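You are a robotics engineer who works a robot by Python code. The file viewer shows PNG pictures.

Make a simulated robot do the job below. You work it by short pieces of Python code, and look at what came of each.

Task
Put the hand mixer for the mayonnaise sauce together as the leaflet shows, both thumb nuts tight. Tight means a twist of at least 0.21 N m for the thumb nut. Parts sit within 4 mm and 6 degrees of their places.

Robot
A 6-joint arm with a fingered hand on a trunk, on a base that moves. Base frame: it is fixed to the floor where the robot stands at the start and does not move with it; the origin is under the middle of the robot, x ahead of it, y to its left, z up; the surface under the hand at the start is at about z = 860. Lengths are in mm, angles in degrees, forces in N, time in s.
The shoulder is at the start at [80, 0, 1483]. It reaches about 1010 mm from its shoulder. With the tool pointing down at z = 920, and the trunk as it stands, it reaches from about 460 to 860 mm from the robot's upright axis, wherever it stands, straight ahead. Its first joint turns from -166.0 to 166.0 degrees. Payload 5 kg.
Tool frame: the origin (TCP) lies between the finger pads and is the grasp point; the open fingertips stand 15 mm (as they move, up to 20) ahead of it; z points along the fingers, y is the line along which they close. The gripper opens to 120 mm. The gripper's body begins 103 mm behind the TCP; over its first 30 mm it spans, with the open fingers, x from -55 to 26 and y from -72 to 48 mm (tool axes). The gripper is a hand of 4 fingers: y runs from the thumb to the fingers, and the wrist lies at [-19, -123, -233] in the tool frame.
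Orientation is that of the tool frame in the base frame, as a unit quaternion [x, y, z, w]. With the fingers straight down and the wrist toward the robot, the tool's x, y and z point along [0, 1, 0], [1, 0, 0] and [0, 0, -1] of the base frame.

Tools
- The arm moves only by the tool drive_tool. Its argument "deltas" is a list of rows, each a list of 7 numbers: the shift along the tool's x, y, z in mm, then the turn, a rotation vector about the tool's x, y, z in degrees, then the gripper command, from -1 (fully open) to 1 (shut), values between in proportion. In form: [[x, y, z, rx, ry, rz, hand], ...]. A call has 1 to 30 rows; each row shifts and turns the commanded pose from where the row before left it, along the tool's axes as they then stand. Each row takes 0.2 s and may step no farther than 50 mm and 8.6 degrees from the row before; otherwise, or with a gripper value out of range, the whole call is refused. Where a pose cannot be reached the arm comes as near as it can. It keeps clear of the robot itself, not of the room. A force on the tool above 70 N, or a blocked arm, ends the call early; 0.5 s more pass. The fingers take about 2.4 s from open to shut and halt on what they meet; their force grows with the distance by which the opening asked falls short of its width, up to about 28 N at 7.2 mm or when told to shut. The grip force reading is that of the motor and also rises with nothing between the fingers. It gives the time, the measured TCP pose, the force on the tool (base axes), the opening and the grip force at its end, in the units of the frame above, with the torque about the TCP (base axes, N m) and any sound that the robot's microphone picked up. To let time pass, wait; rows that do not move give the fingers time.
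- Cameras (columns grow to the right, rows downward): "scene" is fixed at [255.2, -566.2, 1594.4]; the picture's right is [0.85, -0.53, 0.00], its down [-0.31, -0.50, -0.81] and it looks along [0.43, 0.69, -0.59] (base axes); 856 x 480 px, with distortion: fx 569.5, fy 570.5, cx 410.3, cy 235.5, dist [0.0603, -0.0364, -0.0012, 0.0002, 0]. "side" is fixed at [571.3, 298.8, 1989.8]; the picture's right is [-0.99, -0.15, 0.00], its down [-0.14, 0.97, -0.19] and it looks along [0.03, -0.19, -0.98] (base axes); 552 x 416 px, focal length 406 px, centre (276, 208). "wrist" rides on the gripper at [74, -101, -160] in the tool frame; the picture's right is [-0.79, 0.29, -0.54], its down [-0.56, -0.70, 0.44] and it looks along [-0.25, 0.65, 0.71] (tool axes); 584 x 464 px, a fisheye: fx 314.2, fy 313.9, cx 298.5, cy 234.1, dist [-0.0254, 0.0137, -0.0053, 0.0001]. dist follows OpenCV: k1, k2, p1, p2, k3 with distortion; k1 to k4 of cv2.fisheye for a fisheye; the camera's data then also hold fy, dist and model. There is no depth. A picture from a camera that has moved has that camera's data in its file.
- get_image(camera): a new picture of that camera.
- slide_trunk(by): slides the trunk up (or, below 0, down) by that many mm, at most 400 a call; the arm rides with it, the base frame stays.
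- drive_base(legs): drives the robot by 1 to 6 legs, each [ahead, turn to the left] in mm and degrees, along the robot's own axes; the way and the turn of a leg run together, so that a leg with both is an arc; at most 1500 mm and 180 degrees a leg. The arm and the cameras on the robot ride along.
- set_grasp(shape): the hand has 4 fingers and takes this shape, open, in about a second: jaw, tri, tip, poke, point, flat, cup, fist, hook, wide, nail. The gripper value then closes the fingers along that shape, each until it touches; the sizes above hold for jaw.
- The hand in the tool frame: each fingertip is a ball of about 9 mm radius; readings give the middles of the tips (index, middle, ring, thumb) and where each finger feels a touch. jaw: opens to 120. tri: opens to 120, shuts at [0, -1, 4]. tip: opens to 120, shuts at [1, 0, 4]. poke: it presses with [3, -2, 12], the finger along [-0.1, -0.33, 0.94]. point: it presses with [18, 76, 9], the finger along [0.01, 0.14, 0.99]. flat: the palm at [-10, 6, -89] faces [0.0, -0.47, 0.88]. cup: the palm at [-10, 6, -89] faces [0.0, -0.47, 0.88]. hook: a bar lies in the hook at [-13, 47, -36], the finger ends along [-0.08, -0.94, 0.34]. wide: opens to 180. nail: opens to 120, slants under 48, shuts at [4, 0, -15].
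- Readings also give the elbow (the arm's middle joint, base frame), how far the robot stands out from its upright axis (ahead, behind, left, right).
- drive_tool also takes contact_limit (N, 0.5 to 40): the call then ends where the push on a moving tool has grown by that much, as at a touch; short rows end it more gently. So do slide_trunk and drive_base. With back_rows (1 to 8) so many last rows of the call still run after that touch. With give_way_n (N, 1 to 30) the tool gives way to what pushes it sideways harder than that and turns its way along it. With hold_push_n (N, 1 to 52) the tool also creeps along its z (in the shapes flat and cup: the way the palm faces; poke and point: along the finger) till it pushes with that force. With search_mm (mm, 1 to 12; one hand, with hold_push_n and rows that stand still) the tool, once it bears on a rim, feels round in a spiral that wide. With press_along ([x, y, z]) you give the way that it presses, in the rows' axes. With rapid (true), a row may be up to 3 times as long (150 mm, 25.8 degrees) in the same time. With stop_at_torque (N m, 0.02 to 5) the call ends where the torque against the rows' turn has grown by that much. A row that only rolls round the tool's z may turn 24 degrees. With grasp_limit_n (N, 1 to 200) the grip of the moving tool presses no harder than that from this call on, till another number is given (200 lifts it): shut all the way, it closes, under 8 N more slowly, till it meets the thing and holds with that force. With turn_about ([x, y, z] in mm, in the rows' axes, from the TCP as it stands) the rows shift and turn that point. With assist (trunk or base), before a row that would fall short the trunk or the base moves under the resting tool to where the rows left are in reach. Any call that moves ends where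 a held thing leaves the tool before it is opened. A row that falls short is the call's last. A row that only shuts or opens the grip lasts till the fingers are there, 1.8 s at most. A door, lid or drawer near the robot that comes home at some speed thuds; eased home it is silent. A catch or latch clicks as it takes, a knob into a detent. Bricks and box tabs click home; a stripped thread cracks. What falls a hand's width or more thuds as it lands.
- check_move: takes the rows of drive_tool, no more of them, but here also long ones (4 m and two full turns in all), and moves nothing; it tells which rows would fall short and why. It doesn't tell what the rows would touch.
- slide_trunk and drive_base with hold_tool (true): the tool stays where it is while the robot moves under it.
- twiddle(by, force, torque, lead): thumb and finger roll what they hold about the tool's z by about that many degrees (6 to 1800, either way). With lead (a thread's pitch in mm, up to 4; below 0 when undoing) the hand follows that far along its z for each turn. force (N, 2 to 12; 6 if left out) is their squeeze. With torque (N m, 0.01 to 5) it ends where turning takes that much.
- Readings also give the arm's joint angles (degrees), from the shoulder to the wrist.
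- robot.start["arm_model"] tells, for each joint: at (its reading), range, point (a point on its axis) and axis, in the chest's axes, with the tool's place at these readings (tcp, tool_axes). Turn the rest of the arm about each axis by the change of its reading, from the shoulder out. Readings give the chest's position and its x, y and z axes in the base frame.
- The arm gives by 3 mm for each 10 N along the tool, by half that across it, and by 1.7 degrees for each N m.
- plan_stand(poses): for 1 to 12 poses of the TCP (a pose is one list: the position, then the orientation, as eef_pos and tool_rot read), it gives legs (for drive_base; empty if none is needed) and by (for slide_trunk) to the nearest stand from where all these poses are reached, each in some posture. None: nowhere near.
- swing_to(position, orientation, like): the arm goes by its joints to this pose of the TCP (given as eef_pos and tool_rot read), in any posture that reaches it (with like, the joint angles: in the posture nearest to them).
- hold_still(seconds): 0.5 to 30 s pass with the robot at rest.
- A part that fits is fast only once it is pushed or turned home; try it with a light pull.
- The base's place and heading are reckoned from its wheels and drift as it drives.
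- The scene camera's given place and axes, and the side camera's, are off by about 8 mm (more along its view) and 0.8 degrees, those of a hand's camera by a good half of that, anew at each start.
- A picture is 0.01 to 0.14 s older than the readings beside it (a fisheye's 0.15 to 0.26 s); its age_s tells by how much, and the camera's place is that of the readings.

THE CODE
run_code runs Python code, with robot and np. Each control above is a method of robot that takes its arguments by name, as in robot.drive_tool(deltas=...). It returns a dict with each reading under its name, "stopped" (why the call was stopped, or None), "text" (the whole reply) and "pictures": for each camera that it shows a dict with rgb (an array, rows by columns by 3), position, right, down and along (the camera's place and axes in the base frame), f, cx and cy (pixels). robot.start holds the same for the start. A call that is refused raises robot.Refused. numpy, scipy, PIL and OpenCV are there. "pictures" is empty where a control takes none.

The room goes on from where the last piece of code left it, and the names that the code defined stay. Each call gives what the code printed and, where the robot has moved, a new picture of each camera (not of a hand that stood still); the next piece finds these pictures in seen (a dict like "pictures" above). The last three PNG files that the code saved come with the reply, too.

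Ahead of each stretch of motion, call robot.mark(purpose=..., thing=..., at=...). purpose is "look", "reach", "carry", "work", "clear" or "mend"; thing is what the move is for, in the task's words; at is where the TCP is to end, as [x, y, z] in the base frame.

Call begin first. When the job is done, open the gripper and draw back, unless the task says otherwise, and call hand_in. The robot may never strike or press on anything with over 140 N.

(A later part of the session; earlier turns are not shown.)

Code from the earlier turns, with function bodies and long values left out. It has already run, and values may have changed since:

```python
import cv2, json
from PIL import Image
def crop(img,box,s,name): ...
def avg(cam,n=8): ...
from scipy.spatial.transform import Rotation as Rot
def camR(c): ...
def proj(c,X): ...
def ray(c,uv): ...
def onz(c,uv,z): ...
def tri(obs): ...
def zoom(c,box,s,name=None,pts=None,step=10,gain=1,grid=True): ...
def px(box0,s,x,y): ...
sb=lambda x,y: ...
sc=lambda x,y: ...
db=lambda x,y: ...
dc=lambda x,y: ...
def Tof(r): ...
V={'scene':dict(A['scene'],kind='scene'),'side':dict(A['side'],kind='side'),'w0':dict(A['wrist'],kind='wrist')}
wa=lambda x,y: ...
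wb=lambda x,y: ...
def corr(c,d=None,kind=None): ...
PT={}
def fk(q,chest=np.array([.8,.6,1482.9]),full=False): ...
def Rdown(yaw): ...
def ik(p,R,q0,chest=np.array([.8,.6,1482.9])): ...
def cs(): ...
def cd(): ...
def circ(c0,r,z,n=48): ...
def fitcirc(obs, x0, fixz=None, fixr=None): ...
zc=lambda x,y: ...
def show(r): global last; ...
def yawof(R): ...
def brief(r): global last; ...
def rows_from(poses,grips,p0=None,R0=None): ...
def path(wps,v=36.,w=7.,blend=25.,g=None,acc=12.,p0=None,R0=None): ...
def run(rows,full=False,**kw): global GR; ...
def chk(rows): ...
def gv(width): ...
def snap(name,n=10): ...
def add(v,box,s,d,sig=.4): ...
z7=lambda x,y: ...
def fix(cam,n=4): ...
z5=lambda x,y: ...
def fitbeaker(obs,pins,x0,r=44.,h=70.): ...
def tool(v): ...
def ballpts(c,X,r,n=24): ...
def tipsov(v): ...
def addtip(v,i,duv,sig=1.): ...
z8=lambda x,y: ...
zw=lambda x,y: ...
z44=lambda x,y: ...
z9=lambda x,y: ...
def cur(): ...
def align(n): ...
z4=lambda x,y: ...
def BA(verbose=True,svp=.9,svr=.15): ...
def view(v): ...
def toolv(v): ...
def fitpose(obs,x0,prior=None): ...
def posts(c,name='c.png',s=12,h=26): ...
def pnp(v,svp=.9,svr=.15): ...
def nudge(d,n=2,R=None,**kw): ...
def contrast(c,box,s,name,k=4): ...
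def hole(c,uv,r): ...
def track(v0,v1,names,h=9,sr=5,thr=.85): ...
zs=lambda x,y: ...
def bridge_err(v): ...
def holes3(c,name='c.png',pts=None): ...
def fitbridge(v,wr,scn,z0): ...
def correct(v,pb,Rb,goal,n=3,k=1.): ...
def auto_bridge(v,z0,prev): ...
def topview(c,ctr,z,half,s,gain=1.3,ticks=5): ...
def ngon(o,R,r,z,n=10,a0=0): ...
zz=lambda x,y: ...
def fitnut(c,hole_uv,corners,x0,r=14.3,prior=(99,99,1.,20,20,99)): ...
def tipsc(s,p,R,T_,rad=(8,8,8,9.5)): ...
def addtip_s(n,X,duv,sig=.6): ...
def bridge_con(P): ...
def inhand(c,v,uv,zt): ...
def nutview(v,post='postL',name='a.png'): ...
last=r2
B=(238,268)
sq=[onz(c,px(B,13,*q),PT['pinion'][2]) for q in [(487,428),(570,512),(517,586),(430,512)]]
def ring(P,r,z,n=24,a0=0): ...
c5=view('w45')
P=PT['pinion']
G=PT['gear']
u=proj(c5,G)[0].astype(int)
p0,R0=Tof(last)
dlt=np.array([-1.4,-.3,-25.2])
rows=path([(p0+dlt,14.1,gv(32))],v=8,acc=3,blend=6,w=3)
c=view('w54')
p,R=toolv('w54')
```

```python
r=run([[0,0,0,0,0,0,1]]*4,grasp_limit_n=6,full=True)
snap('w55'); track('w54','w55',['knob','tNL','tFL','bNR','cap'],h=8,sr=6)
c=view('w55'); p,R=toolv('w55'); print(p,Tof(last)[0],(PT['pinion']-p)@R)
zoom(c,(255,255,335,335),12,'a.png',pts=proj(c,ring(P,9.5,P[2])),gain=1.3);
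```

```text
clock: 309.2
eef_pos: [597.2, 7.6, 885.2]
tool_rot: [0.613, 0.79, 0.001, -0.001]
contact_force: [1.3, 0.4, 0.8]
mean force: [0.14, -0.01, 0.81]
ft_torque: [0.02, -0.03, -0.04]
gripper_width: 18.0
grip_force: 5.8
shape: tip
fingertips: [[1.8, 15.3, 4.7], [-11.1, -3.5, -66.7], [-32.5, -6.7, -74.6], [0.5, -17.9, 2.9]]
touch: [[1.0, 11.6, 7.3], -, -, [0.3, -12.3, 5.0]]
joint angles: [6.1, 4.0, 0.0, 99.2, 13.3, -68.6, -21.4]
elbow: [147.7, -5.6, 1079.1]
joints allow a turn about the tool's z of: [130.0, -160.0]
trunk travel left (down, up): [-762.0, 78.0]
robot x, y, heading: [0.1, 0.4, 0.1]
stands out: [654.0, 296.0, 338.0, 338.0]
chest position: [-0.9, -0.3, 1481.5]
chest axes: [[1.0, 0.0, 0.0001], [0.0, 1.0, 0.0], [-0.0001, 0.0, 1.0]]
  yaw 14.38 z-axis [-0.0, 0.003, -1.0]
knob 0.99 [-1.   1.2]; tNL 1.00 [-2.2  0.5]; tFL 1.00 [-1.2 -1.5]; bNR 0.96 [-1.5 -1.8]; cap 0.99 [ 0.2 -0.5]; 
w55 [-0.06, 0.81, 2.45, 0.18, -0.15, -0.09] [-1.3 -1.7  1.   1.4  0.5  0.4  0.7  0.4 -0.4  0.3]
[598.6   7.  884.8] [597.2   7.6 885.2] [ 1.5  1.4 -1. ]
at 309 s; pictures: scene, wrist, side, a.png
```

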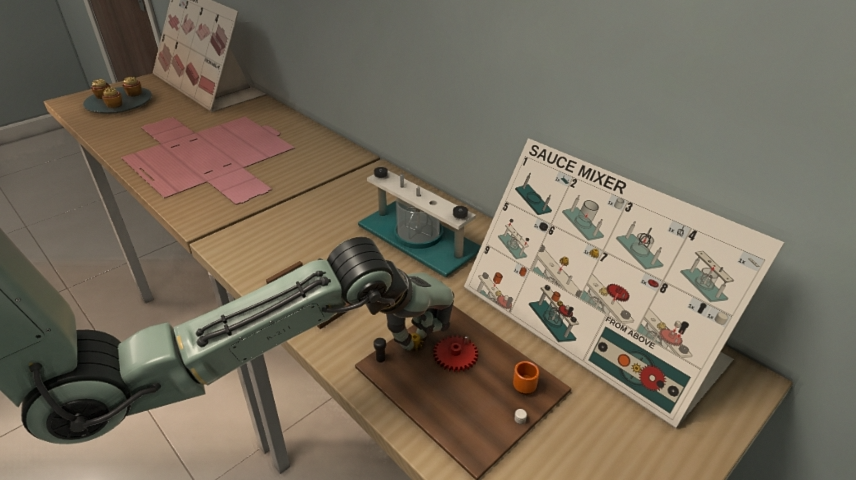

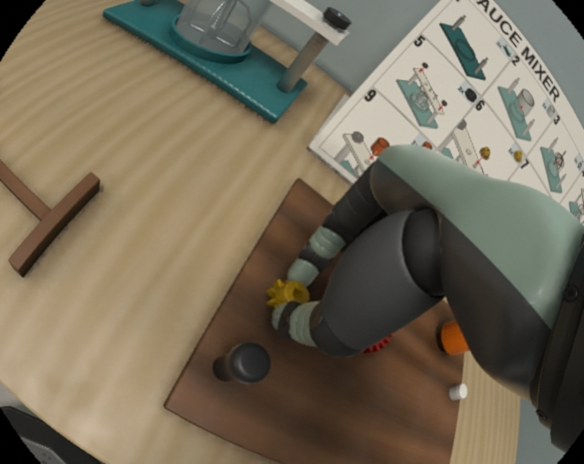

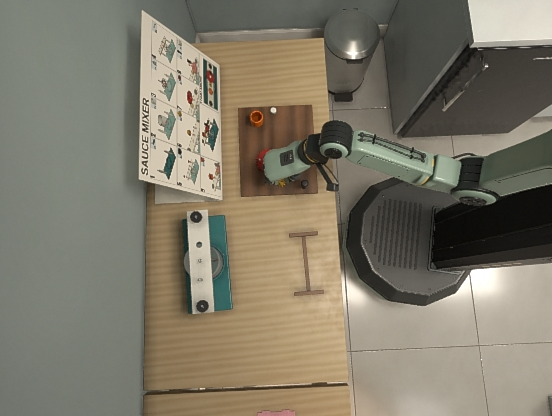

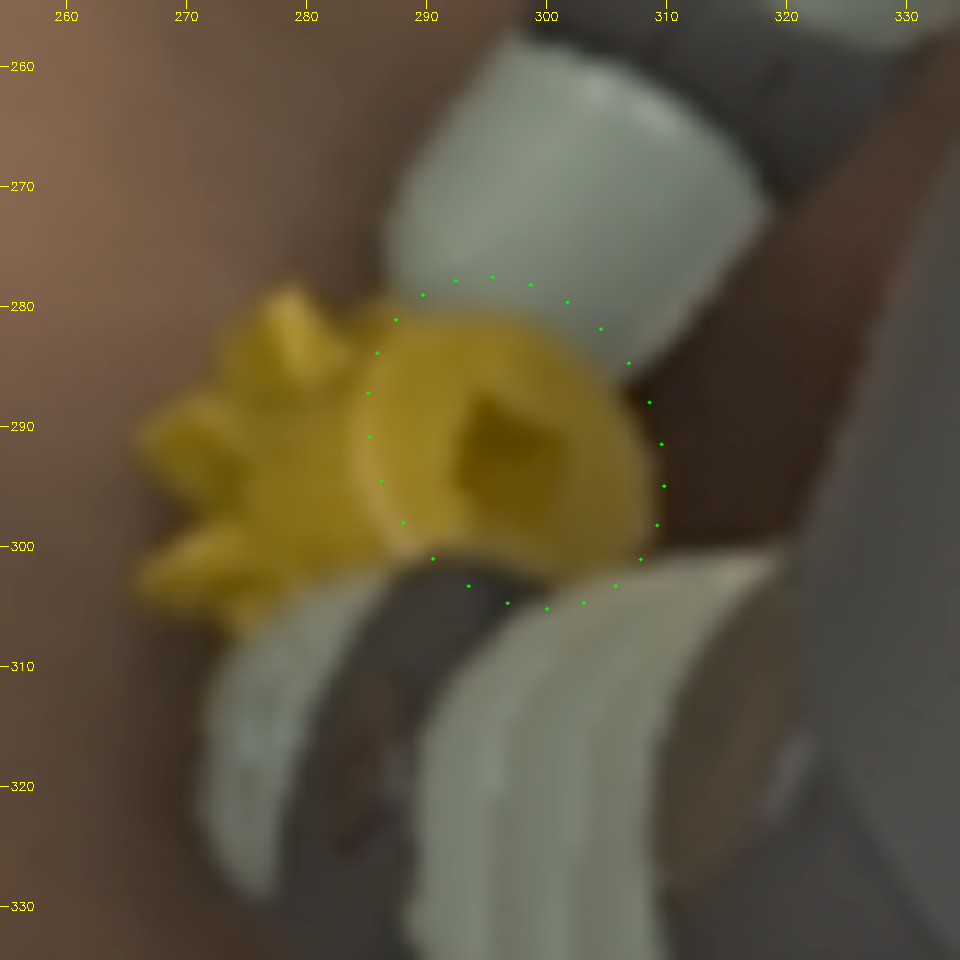

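```python
print(PT['wtop2'],PT['ax2'],PT['hB2'],PT['postR'],PT['postL'])
W=PT['wtop2']; Rp=Rdown(23.5)
tgt=np.array([W[0],W[1],1016.])-Rp@np.array([1.0,0,0])
robot.mark(purpose='carry',thing='pinion',at=[766,266,989])
p0,R0=Tof(last)
rows=path([(p0+[0,0,50],14.4),((700,165,1025),21),(tgt+[-3,-4,16],23.5),(tgt,23.5)],v=30,acc=4,blend=22)
print(len(rows)); chk(rows)
r=run(rows)
snap('w56'); c=view('w56')
names=['bNL','bNR','hB2','cNL','ax2','wtop2','postL','postR']
pts=proj(c,[PT[n] for n in names]); print(dict(zip(names,pts.round(1).tolist())))
zoom(c,(110,160,400,464),3.5,'b.png',pts=pts,gain=1.3,step=20)
zoom(c,(255,255,335,335),12,'a.png',pts=pts,gain=1.3)
s=fix('scene'); u=proj(s,W)[0].astype(int); zoom(s,(u[0]-40,u[1]-45,u[0]+40,u[1]+25),12,'c.png',gain=1.5,pts=proj(s,[W,PT['ax2'],PT['hB2']]))
print(toolv('w56')[0],last['touch'])
```

```text
[766.5 266.1 989.6] [754.9 311.8 999.5] [776.5 226.4 970.3] [793.8 159.7 986.4] [738.9 372.3 986.4]
20
every row is in reach
fingertips at the last pose, as now bent (base frame): [[784.0, 273.0, 1011.0], [771.0, 253.0, 1083.0], [777.0, 232.0, 1091.0], [754.0, 258.0, 1013.0]]
t 313.6 pos [ 771.2  265.7 1015.7] yaw 23.3 tilt [-0.4 -0.2] F [-0.1, -0.6, -0.9] T [0.02, 0.02, 0.01] w 16.0 gf 5.9 stop None
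{'bNL': [88.2, 293.5], 'bNR': [288.8, 443.1], 'hB2': [301.5, 346.2], 'cNL': [112.1, 226.4], 'ax2': [227.6, 260.6], 'wtop2': [273.9, 309.2], 'postL': [155.6, 208.7], 'postR': [372.4, 385.7]}
[ 771.6  266.1 1015.9] [[2.4, 11.4, 6.1], None, None, [0.9, -11.3, 5.0]]
at 314 s; pictures: scene, wrist, side, b.png, a.png, c.png
```

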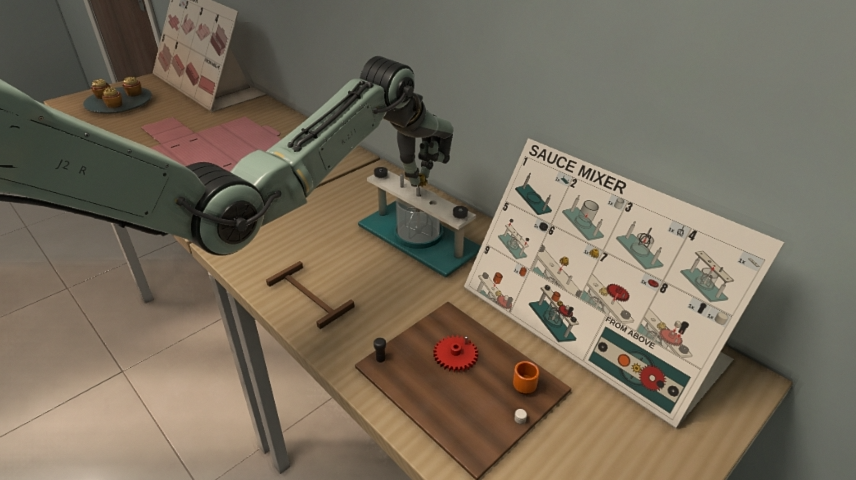

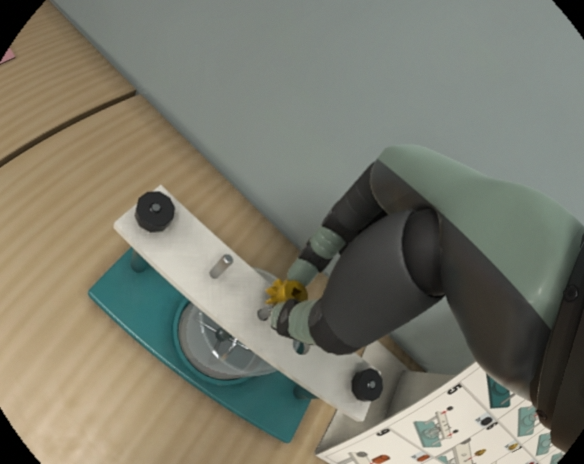

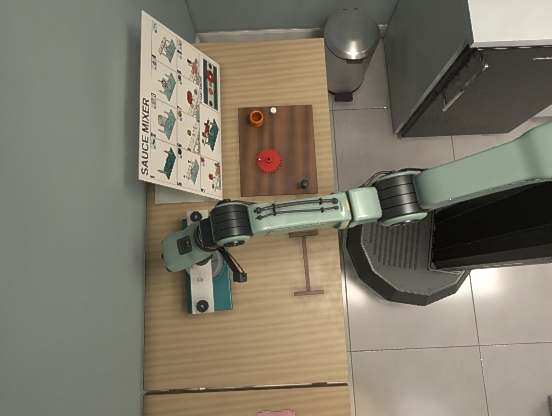

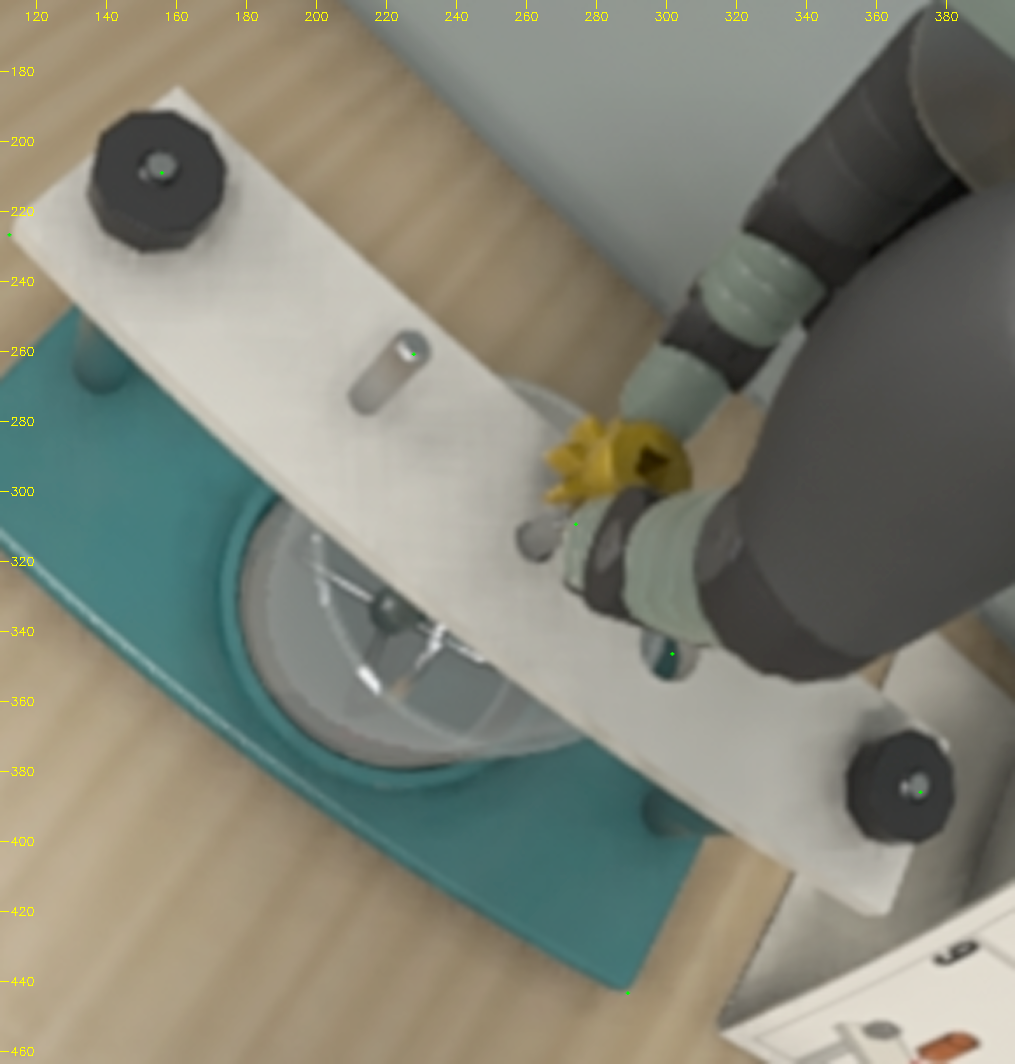

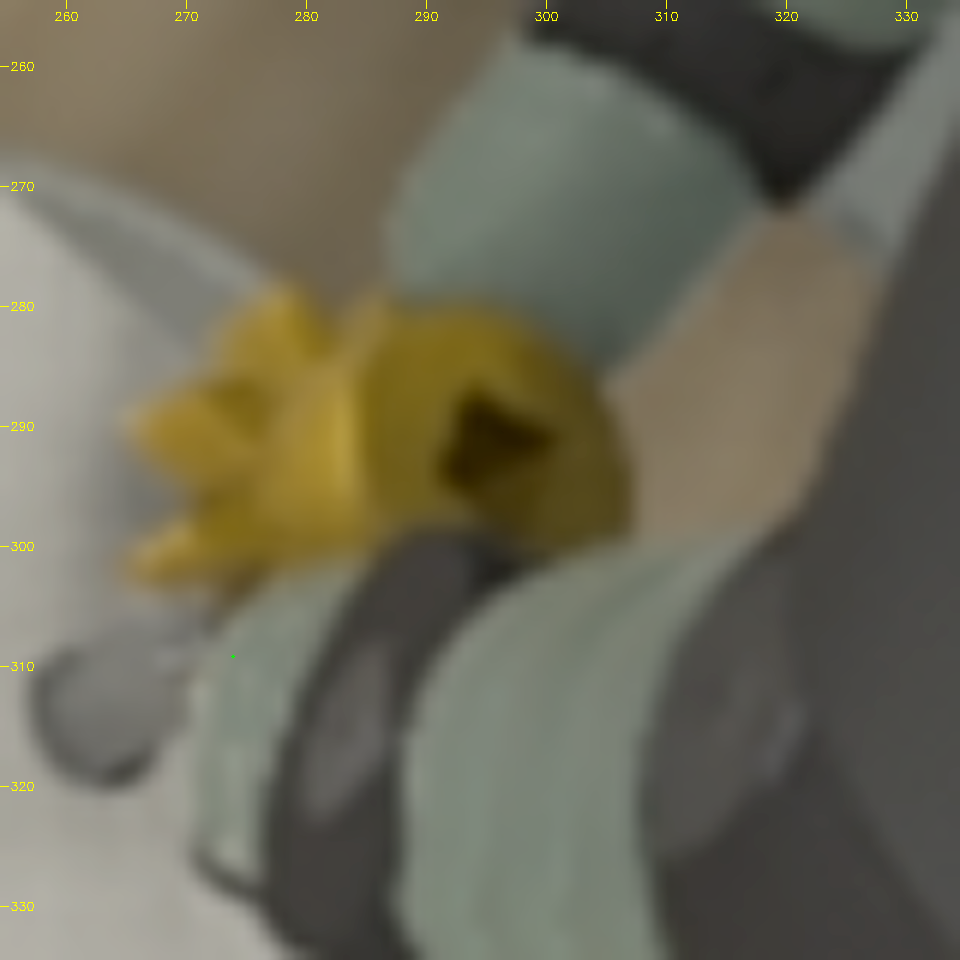

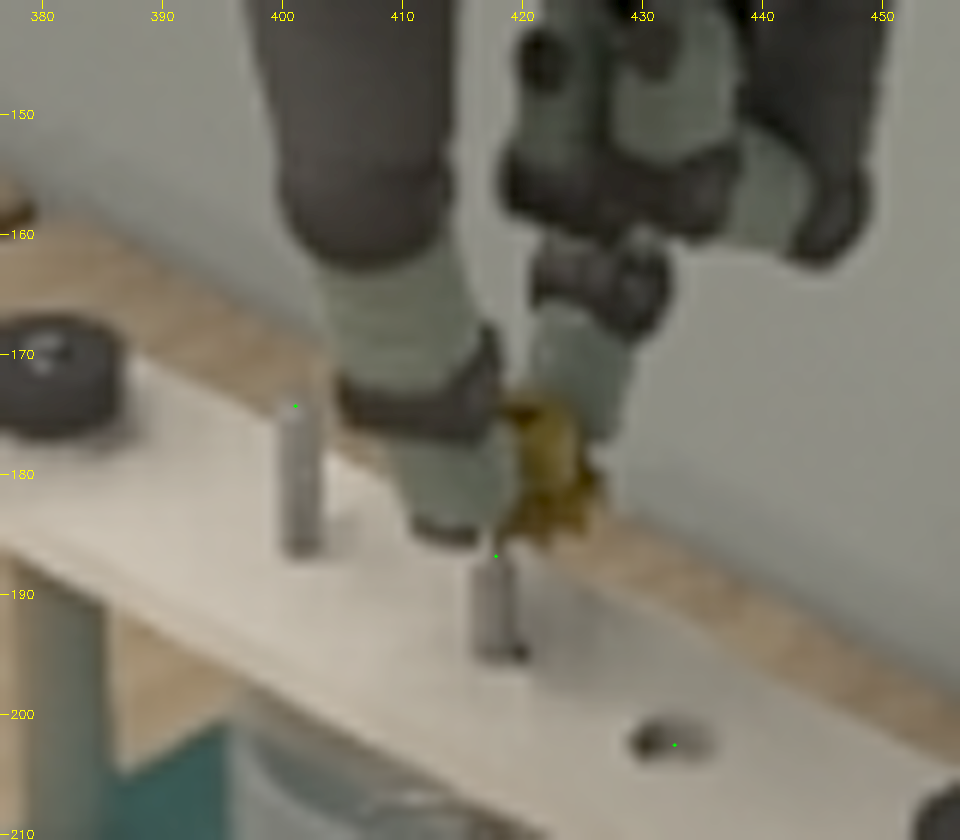

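```python
add('w56',(110,160),3.5,{'postL':(161,165,.4),'postR':(918,785,.4),'ax2':(413,347,.5),'bNR':(624,988,.7),'hB2':(669,649,.6)})
c=pnp('w56'); p,R=toolv('w56'); print(p,Tof(last)[0],'square in tool',(W-p)@R)
def lines(im,c,polys,box,s,col=(0,255,0)):
    for q in polys:
        u=(proj(c,q)-np.array(box[:2])+.5)*s
        cv2.polylines(im,[np.int32(u*16)],False,col,1,cv2.LINE_AA,4)
    return im
def pol(r,a,z): return np.array([r*np.cos(np.radians(a)),r*np.sin(np.radians(a)),z])
def pinmodel(X,Rm):
    L=[[pol(9.5,a,0) for a in range(0,361,15)],[pol(4.55,a,0) for a in (45,135,225,315,45)]]
    for a in (54,90,126,162): L.append([pol(14.6,a,-18),pol(14.6,a,-10),pol(9.5,a-13,-10)]); L.append([pol(14.6,a,-10),pol(9.5,a+13,-10)])
    return [X+np.array(l)@Rm.T for l in L]
Bx=(255,262,315,317); Rz=lambda a:Rot.from_euler('z',a,degrees=True).as_matrix()
A1=lines(zoom(view('w54'),Bx,12,gain=1.6),view('w54'),pinmodel(P,Rz(14.1)),Bx,12)
X=p+R@inhand(c,'w56',np.array([295.6,292.8]),0.)
A2=lines(zoom(c,Bx,12,gain=1.6),c,pinmodel(X,Rz(23.3)),Bx,12)
Image.fromarray(np.hstack([A1,A2])).save('a.png'); print(X)
Image.fromarray(np.hstack([zoom(view('w55'),Bx,12,gain=1.6),zoom(c,Bx,12,gain=1.6)])).save('b.png')
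```

```text
w56 [-0.06, 1.47, -0.55, 0.11, -0.06, 0.07] [ 0.   0.4 -0.   0.8 -0.5 -0.2  0.5 -0.1  0.5 -0.9]
[ 771.   264.9 1015.9] [ 771.2  265.7 1015.7] square in tool [ 2.8 -3.4 26.3]
[ 770.3  266.8 1015.9]
at 314 s; pictures: a.png, b.png
```

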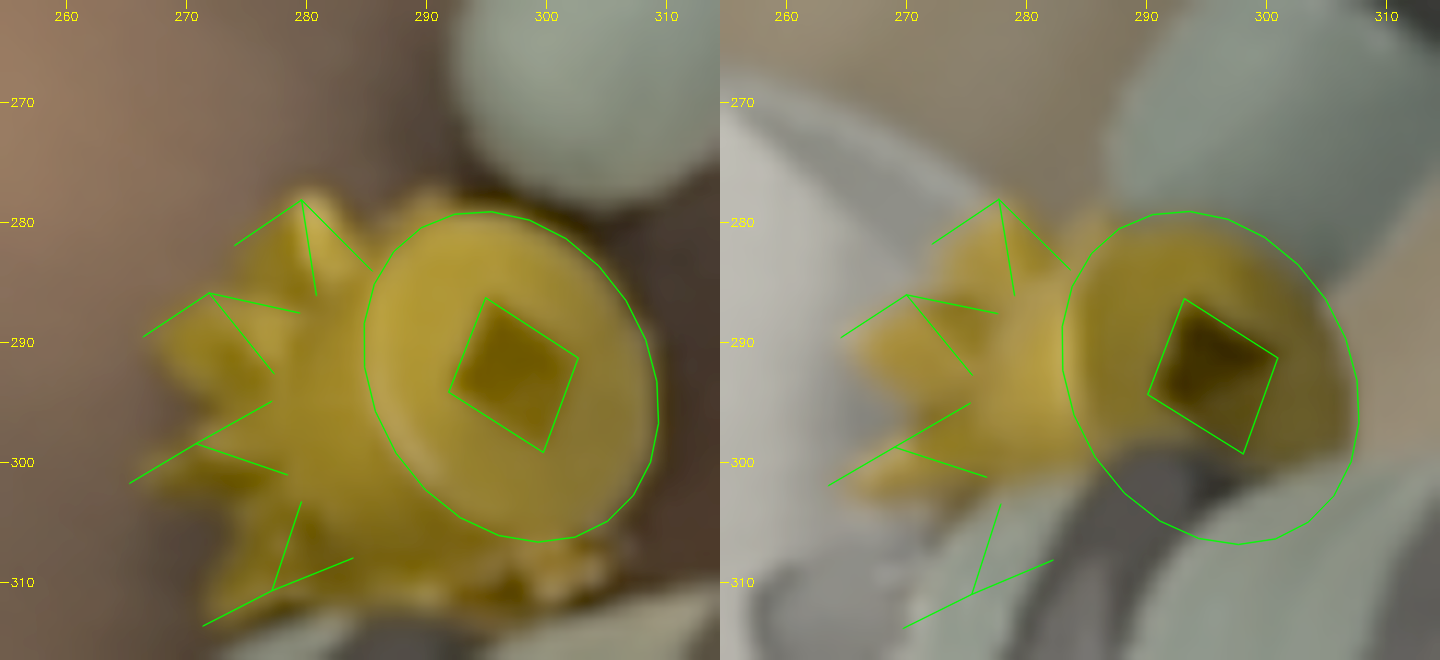

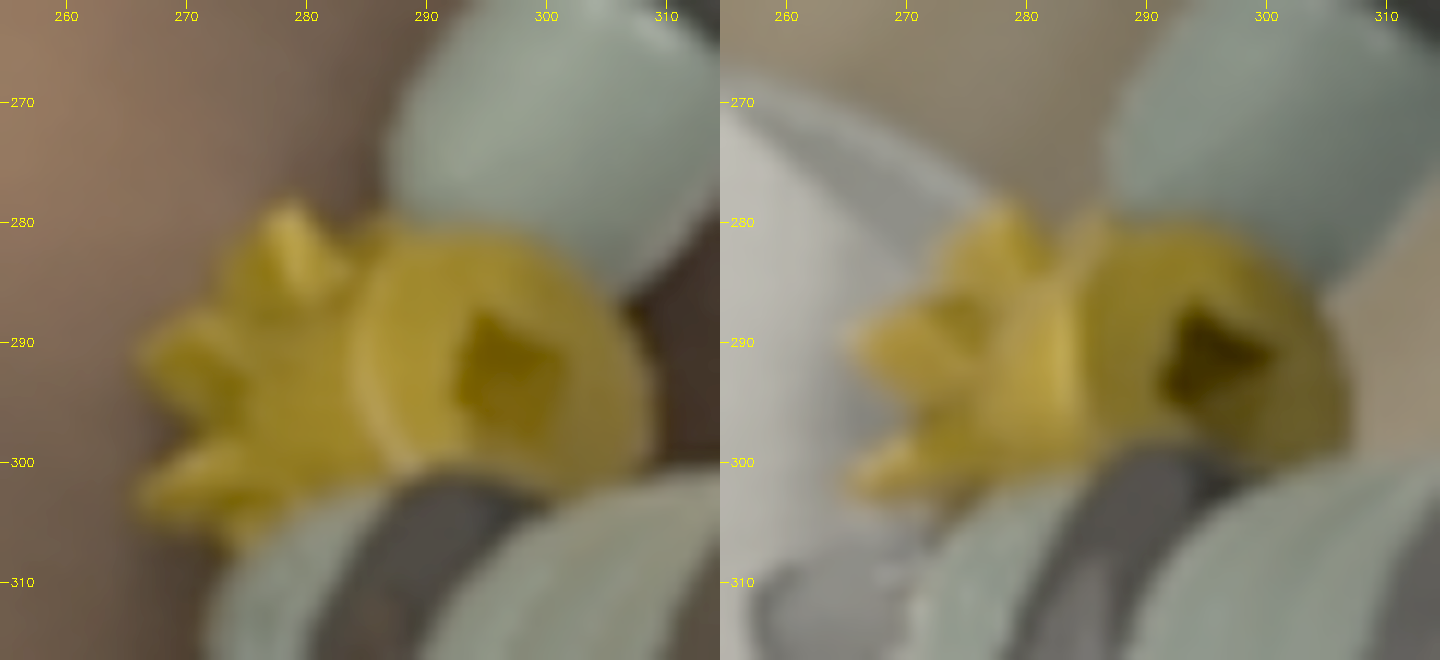

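```python
print(onz(c,np.array([263.3,313.6]),970.5), onz(view('w51'),np.array([148.2,218.7]),970.5))
r=nudge([-3.7,-.6,-4.5],3)
snap('w57'); track('w56','w57',['bNL','bNR','ax2','postL','postR','cNL'],h=9,sr=5)
c=view('w57'); p,R=toolv('w57'); X=p+R@inhand(c,'w57',np.array([295.8,292.9]),0.); print(p,Tof(last)[0],X,W-X)
Image.fromarray(lines(zoom(c,Bx,14,gain=1.6,pts=proj(c,ring(W,4.8,970.5))),c,pinmodel(X,Rz(23.3)),Bx,14)).save('a.png')
s=fix('scene'); u=proj(s,W)[0].astype(int); bs=(u[0]-20,u[1]-25,u[0]+20,u[1]+15)
Image.fromarray(lines(zoom(s,bs,20,gain=1.5,pts=proj(s,[W,PT['ax2'],PT['hB2']])),s,[ring(X,14.6,X[2]-18),ring(X,9.5,X[2])],bs,20)).save('b.png')
```

```text
[767.6 265.1 970.5] [766.3 264.7 970.5]
t 314.5 pos [ 768.8  263.3 1010.7] yaw 23.2 tilt [-0.4 -0.2] F [-0.9, -0.3, 0.0] T [-0.01, -0.03, 0.01] w 16.0 gf 5.8 stop None
bNL 0.99 [0. 1.]; bNR 0.99 [0. 1.]; ax2 0.96 [0.5 1.8]; postL 0.98 [0.2 1.2]; postR 0.96 [0.5 1.8]; cNL 0.99 [0. 1.]; 
w57 [0.49, -0.98, 1.35, -0.06, 0.02, 0.09] [ 0.  -0.1  0.3  0.5 -0.2 -0.5 -0.1 -0.1 -0.4 -0.5  0.2  0.5]
[ 768.4  264.8 1010.6] [ 768.8  263.3 1010.7] [ 767.8  266.6 1010.6] [ -1.3  -0.5 -21. ]
at 315 s; pictures: scene, wrist, side, a.png, b.png
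```

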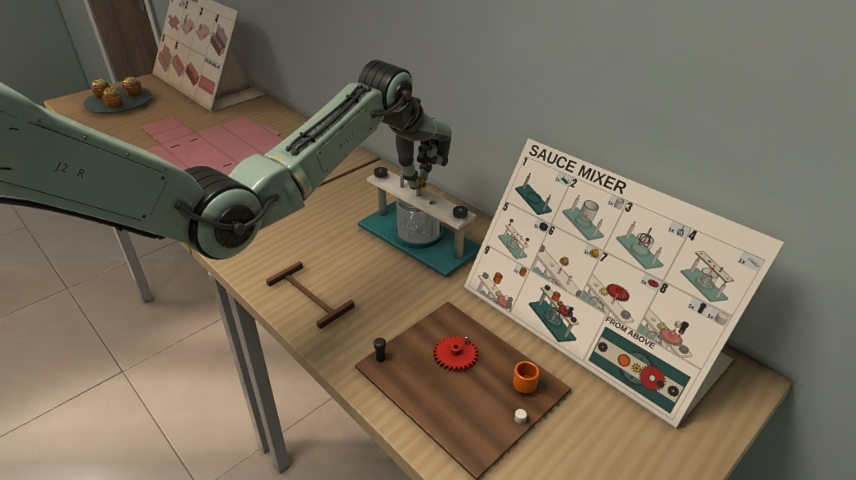

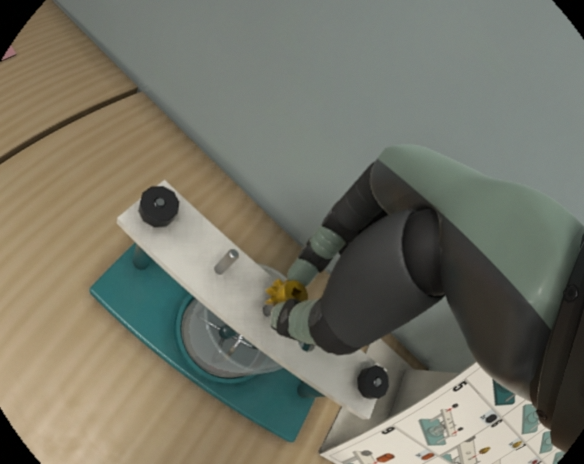

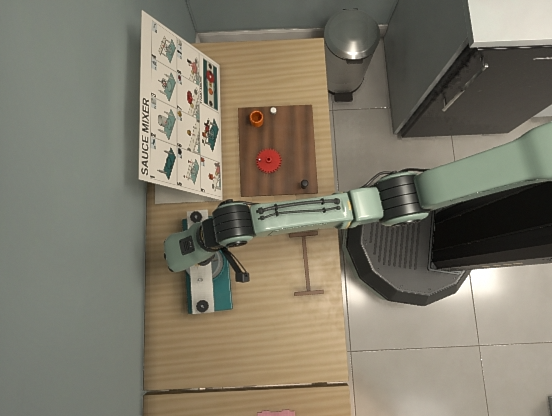

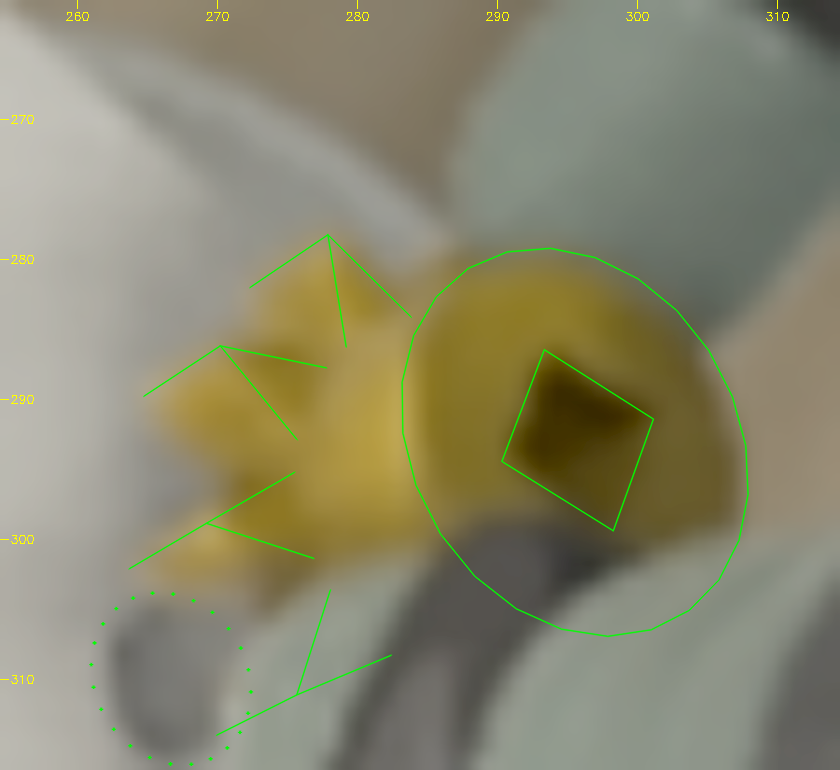

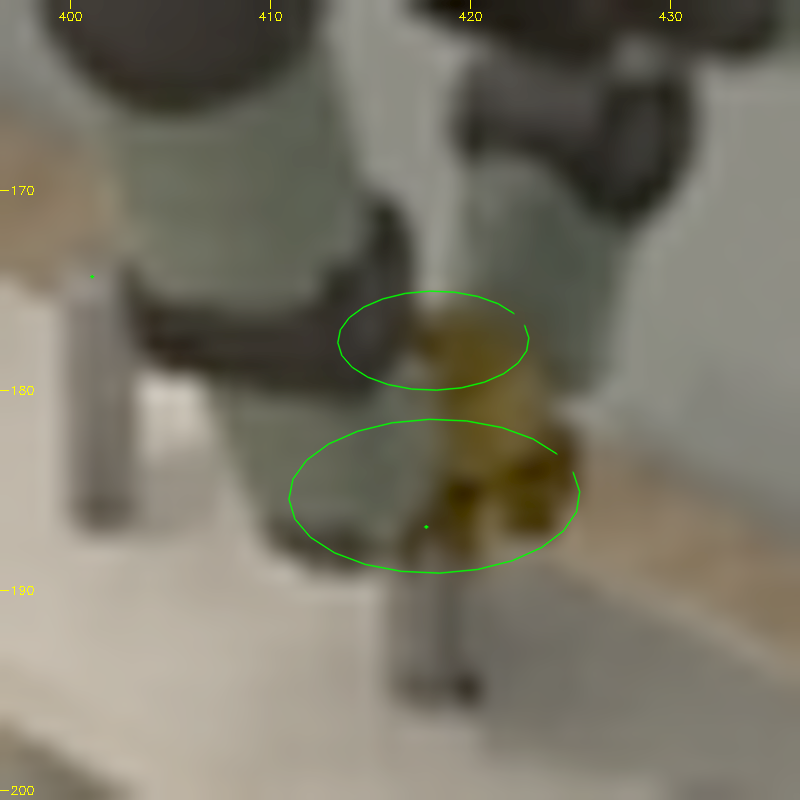

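```python
R=Tof(last)[1]
rows=[[*(R.T@np.array(d)),0,0,0,1] for d in [(-.6,-.4,-.6),(-.5,-.3,-.8)]+[(0,0,-1.2)]*8]
r=run(rows,contact_limit=1.5)
def pinchk(v,v0):
    snap(v); track(v0,v,['bNL','bNR','ax2','postL','postR','cNL'],h=9,sr=5)
    c=view(v); p,R=toolv(v); X=p+R@inhand(c,v,np.array([295.8,292.9]),0.); print(p,Tof(last)[0],X,W-X,last['touch'])
    Image.fromarray(lines(zoom(c,Bx,14,gain=1.6,pts=proj(c,ring(W,4.8,970.5))),c,pinmodel(X,Rz(yawof(R))),Bx,14)).save('a.png')
    s=fix('scene'); Image.fromarray(lines(zoom(s,bs,20,gain=1.5,pts=proj(s,[W,PT['ax2'],PT['hB2']])),s,[ring(X,14.6,X[2]-18),ring(X,9.5,X[2])],bs,20)).save('b.png')
pinchk('w58','w57')
```

```text
t 316.8 pos [765.7 262.6 999. ] yaw 23.2 tilt [-0.4 -0.3] F [-0.9, 0.2, 0.5] T [0.02, -0.02, 0.05] w 16.3 gf 5.7 stop None
bNL 0.99 [1.  0.8]; bNR 0.99 [ 0.  -0.5]; ax2 0.95 [0.2 1.5]; postL 0.98 [0.8 1.5]; postR 0.97 [-0.8 -0.2]; cNL 0.99 [1.  1.5]; 
w58 [-0.13, -0.2, -1.18, 0.03, -0.01, -0.04] [-0.1 -0.   0.1  0.3  0.1 -0.8 -0.2  0.2  0.3  0.5 -0.1 -0.1]
[ 765.1  263.6 1001.3] [765.7 262.6 999. ] [ 764.5  265.4 1001.3] [  2.    0.7 -11.7] [[0.8, 11.2, 5.8], None, None, [0.2, -10.2, 4.8]]
at 317 s; pictures: scene, wrist, side, a.png, b.png
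```

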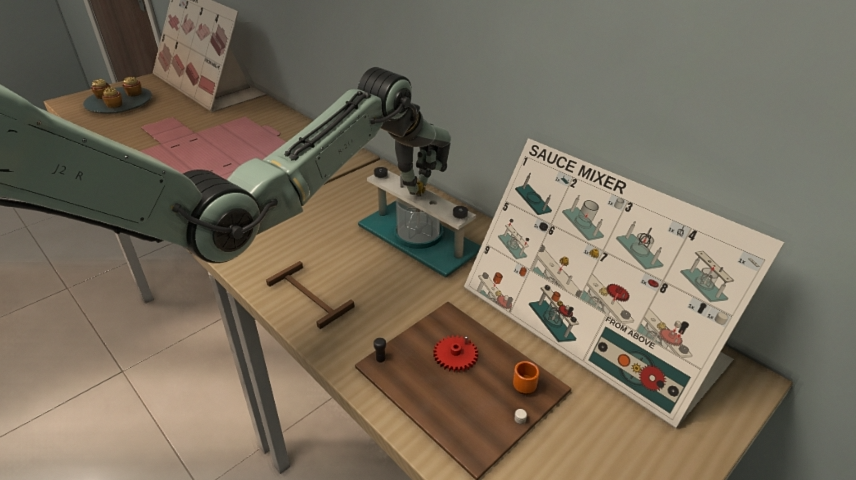

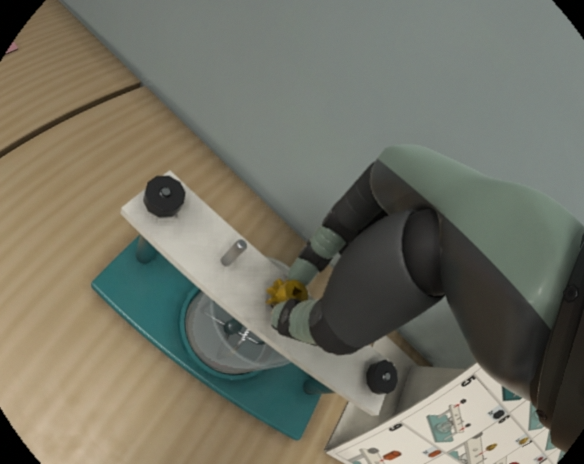

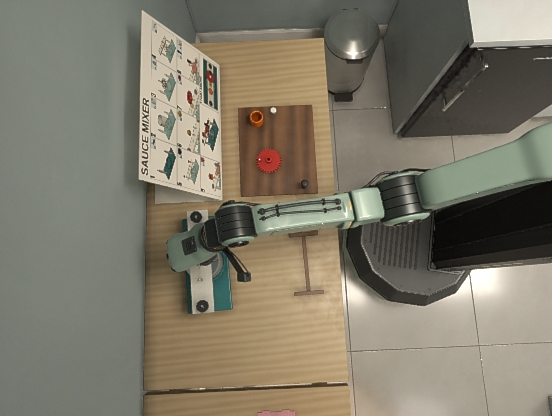

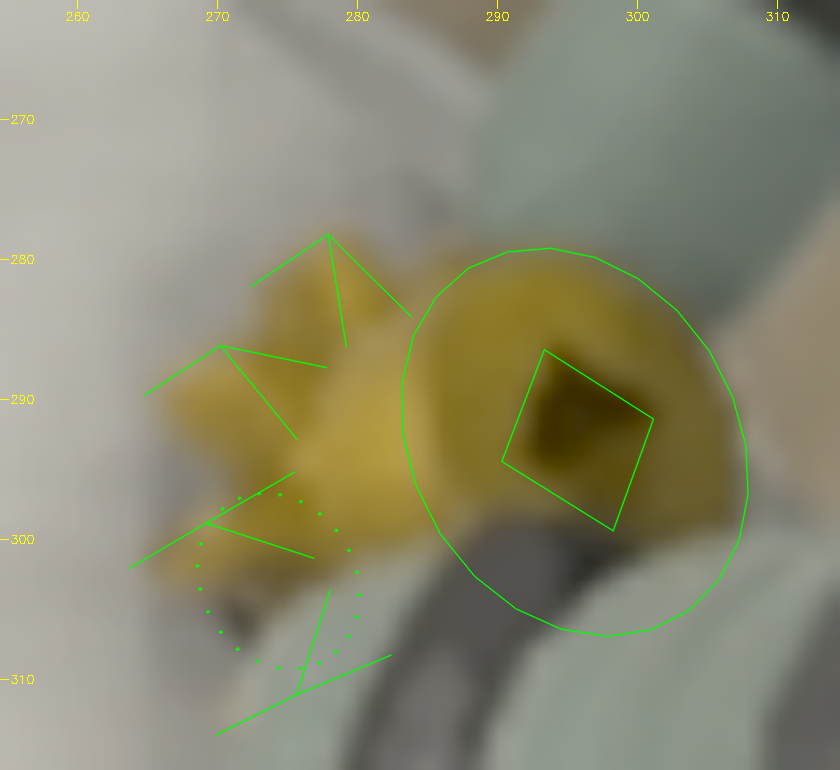

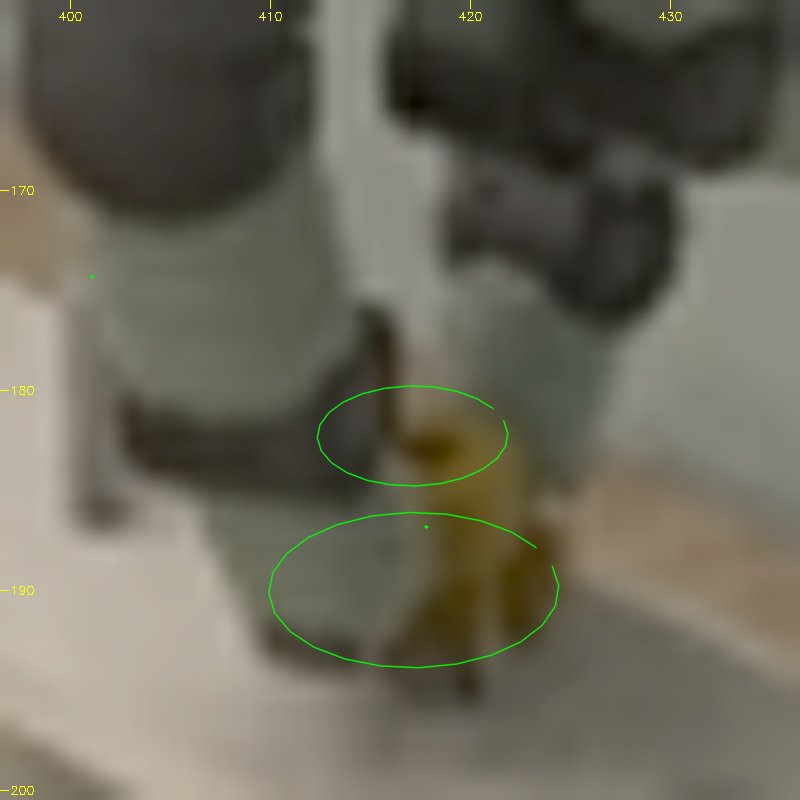

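```python
r=nudge([.6,.3,-14],10,contact_limit=2.5)
pinchk('w59','w58')
```

```text
t 319.4 pos [766.7 265.1 990.6] yaw 23.2 tilt [-0.4 -0.2] F [-0.4, -0.8, 0.7] T [0.06, -0.02, 0.0] w 16.5 gf 6.2 stop stopped in row 10: the force on the tool changed by as much as was asked; the commanded pose now lies on the row's line, as far along as the tool got
bNL 1.00 [ 0.  -0.8]; bNR 0.99 [0.2 0. ]; ax2 0.90 [ 0.5 -0.8]; postL 0.98 [ 0.5 -1. ]; postR 0.98 [1. 0.]; cNL 0.99 [ 0.  -0.8]; 
w59 [0.03, -0.27, 0.27, 0.03, 0.05, 0.05] [ 0.   0.5  0.3  0.1  0.2  0.1 -0.5  0.2 -0.6 -0.2  0.4 -0.5]
[766.6 264.8 988.9] [766.7 265.1 990.6] [766.  266.6 988.9] [ 0.5 -0.5  0.7] [[0.6, 11.6, 6.0], None, None, [1.3, -9.9, 5.0]]
at 319 s; pictures: scene, wrist, side, a.png, b.png
```

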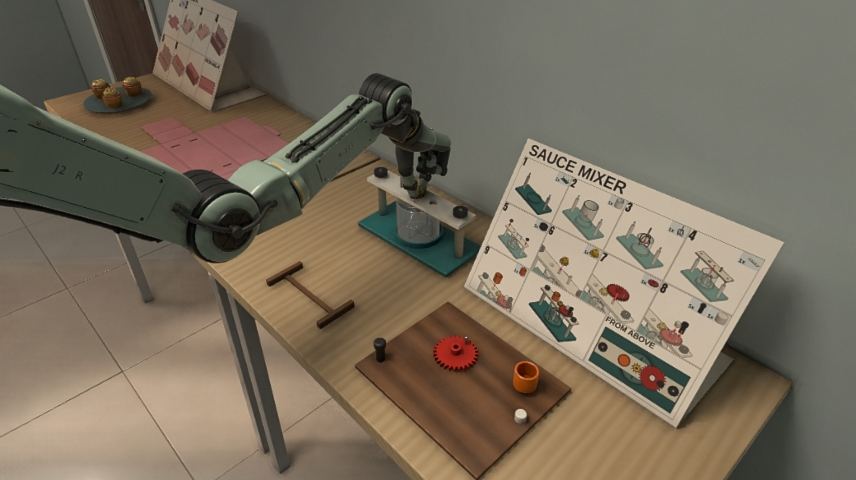

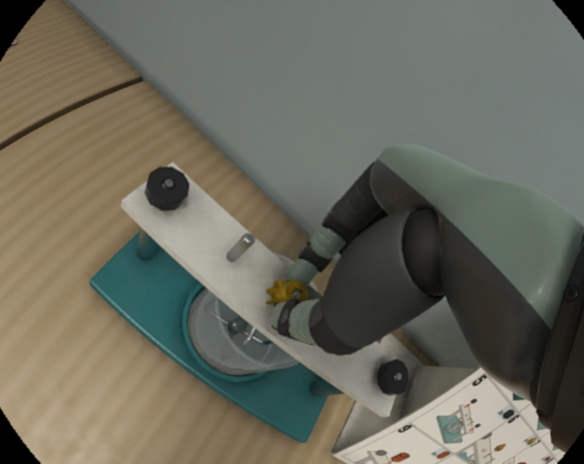

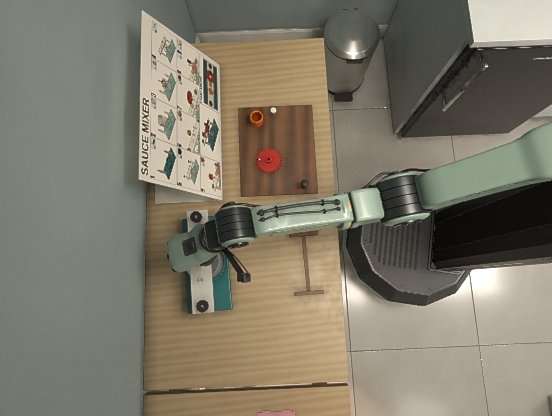

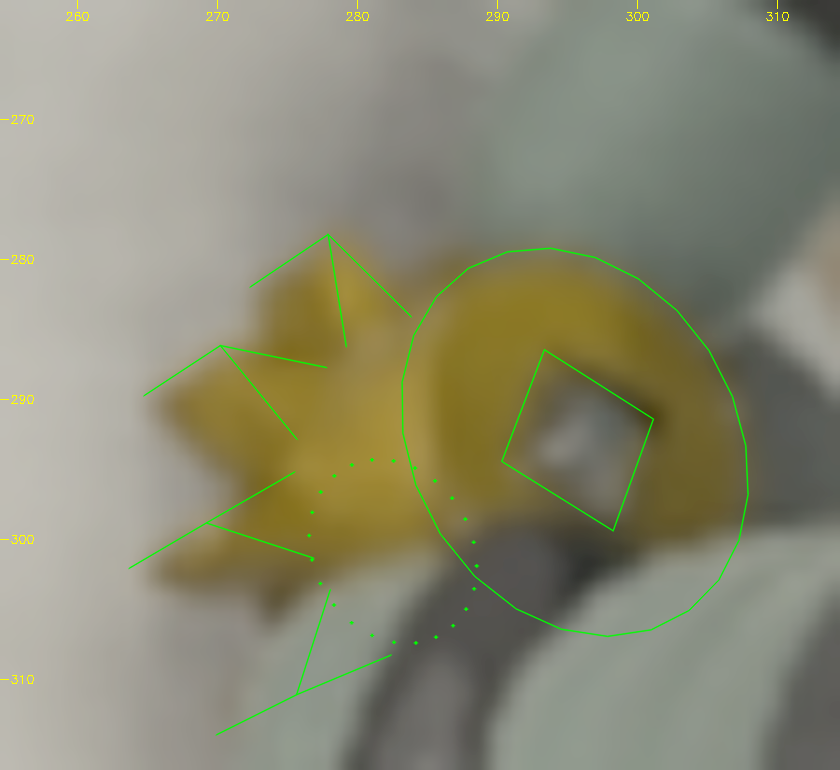

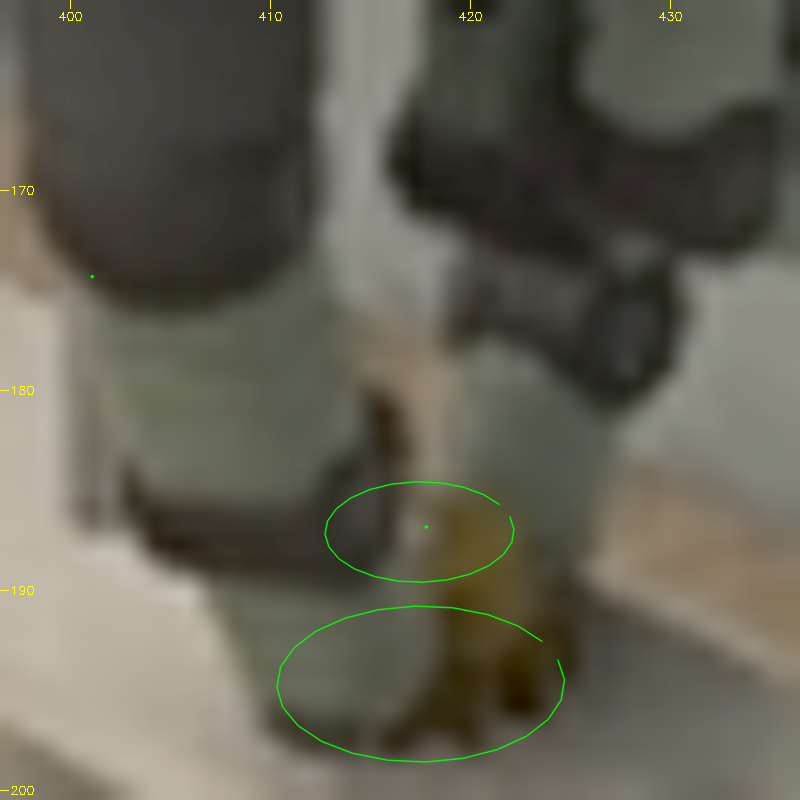

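```python
s=fix('scene',12)
src=np.float32([[527.5,138.5],[783.5,241],[679,427],[464.5,285]])
Wd,Hd=1500,1000
H=cv2.getPerspectiveTransform(src,np.float32([[0,0],[Wd,0],[Wd,Hd],[0,Hd]]))
im=cv2.warpPerspective(s['rgb'],H,(Wd,Hd),flags=cv2.INTER_LANCZOS4); im=(255*(im/255.)**(1/1.3)).astype(np.uint8)
Image.fromarray(im[380:]).save('a.png')
d=fix('side',12); zoom(d,(165,50,230,125),14,'b.png',gain=1.1)
# which wrist views show the leaflet's lower right part
Q=onz(s,np.array([640.,372]),905.); print(Q)
for v in V:
    if V[v]['kind']=='wrist':
        cc=view(v); u=proj(cc,Q)[0]
        if 0<u[0]<584 and 0<u[1]<464: print(v,u.round(),np.linalg.norm(cc['position']-Q).round(),end='; ')
```

```text
[ 840.1 -249.1  905. ]
w0 [466. 346.] 1101.0; w1 [529. 374.] 929.0; w2 [562. 367.] 905.0; w3 [507. 417.] 723.0; w4 [554. 395.] 749.0; w5 [538. 402.] 754.0; w6 [522. 463.] 633.0; w7 [534. 463.] 621.0; w8 [490. 459.] 686.0; w21 [482. 452.] 655.0; w22 [535. 326.] 714.0; w23 [548. 322.] 709.0; w24 [543. 326.] 712.0; w28 [504. 463.] 637.0; w29 [508. 463.] 634.0; w30 [509. 463.] 632.0; w31 [511. 463.] 630.0; w32 [478. 454.] 639.0; w33 [425. 173.] 477.0; w34 [479. 233.] 468.0; w35 [469. 240.] 474.0; w36 [469. 238.] 474.0; w42 [523. 435.] 750.0; w43 [522. 435.] 753.0; w44 [512. 329.] 784.0; w45 [461. 327.] 374.0; w46 [480. 344.] 360.0; w47 [484. 341.] 359.0; w51 [477. 453.] 542.0; w52 [475. 462.] 540.0; w53 [501. 342.] 489.0; w54 [509. 294.] 489.0; w55 [508. 291.] 489.0;
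at 319 s; pictures: a.png, b.png
```

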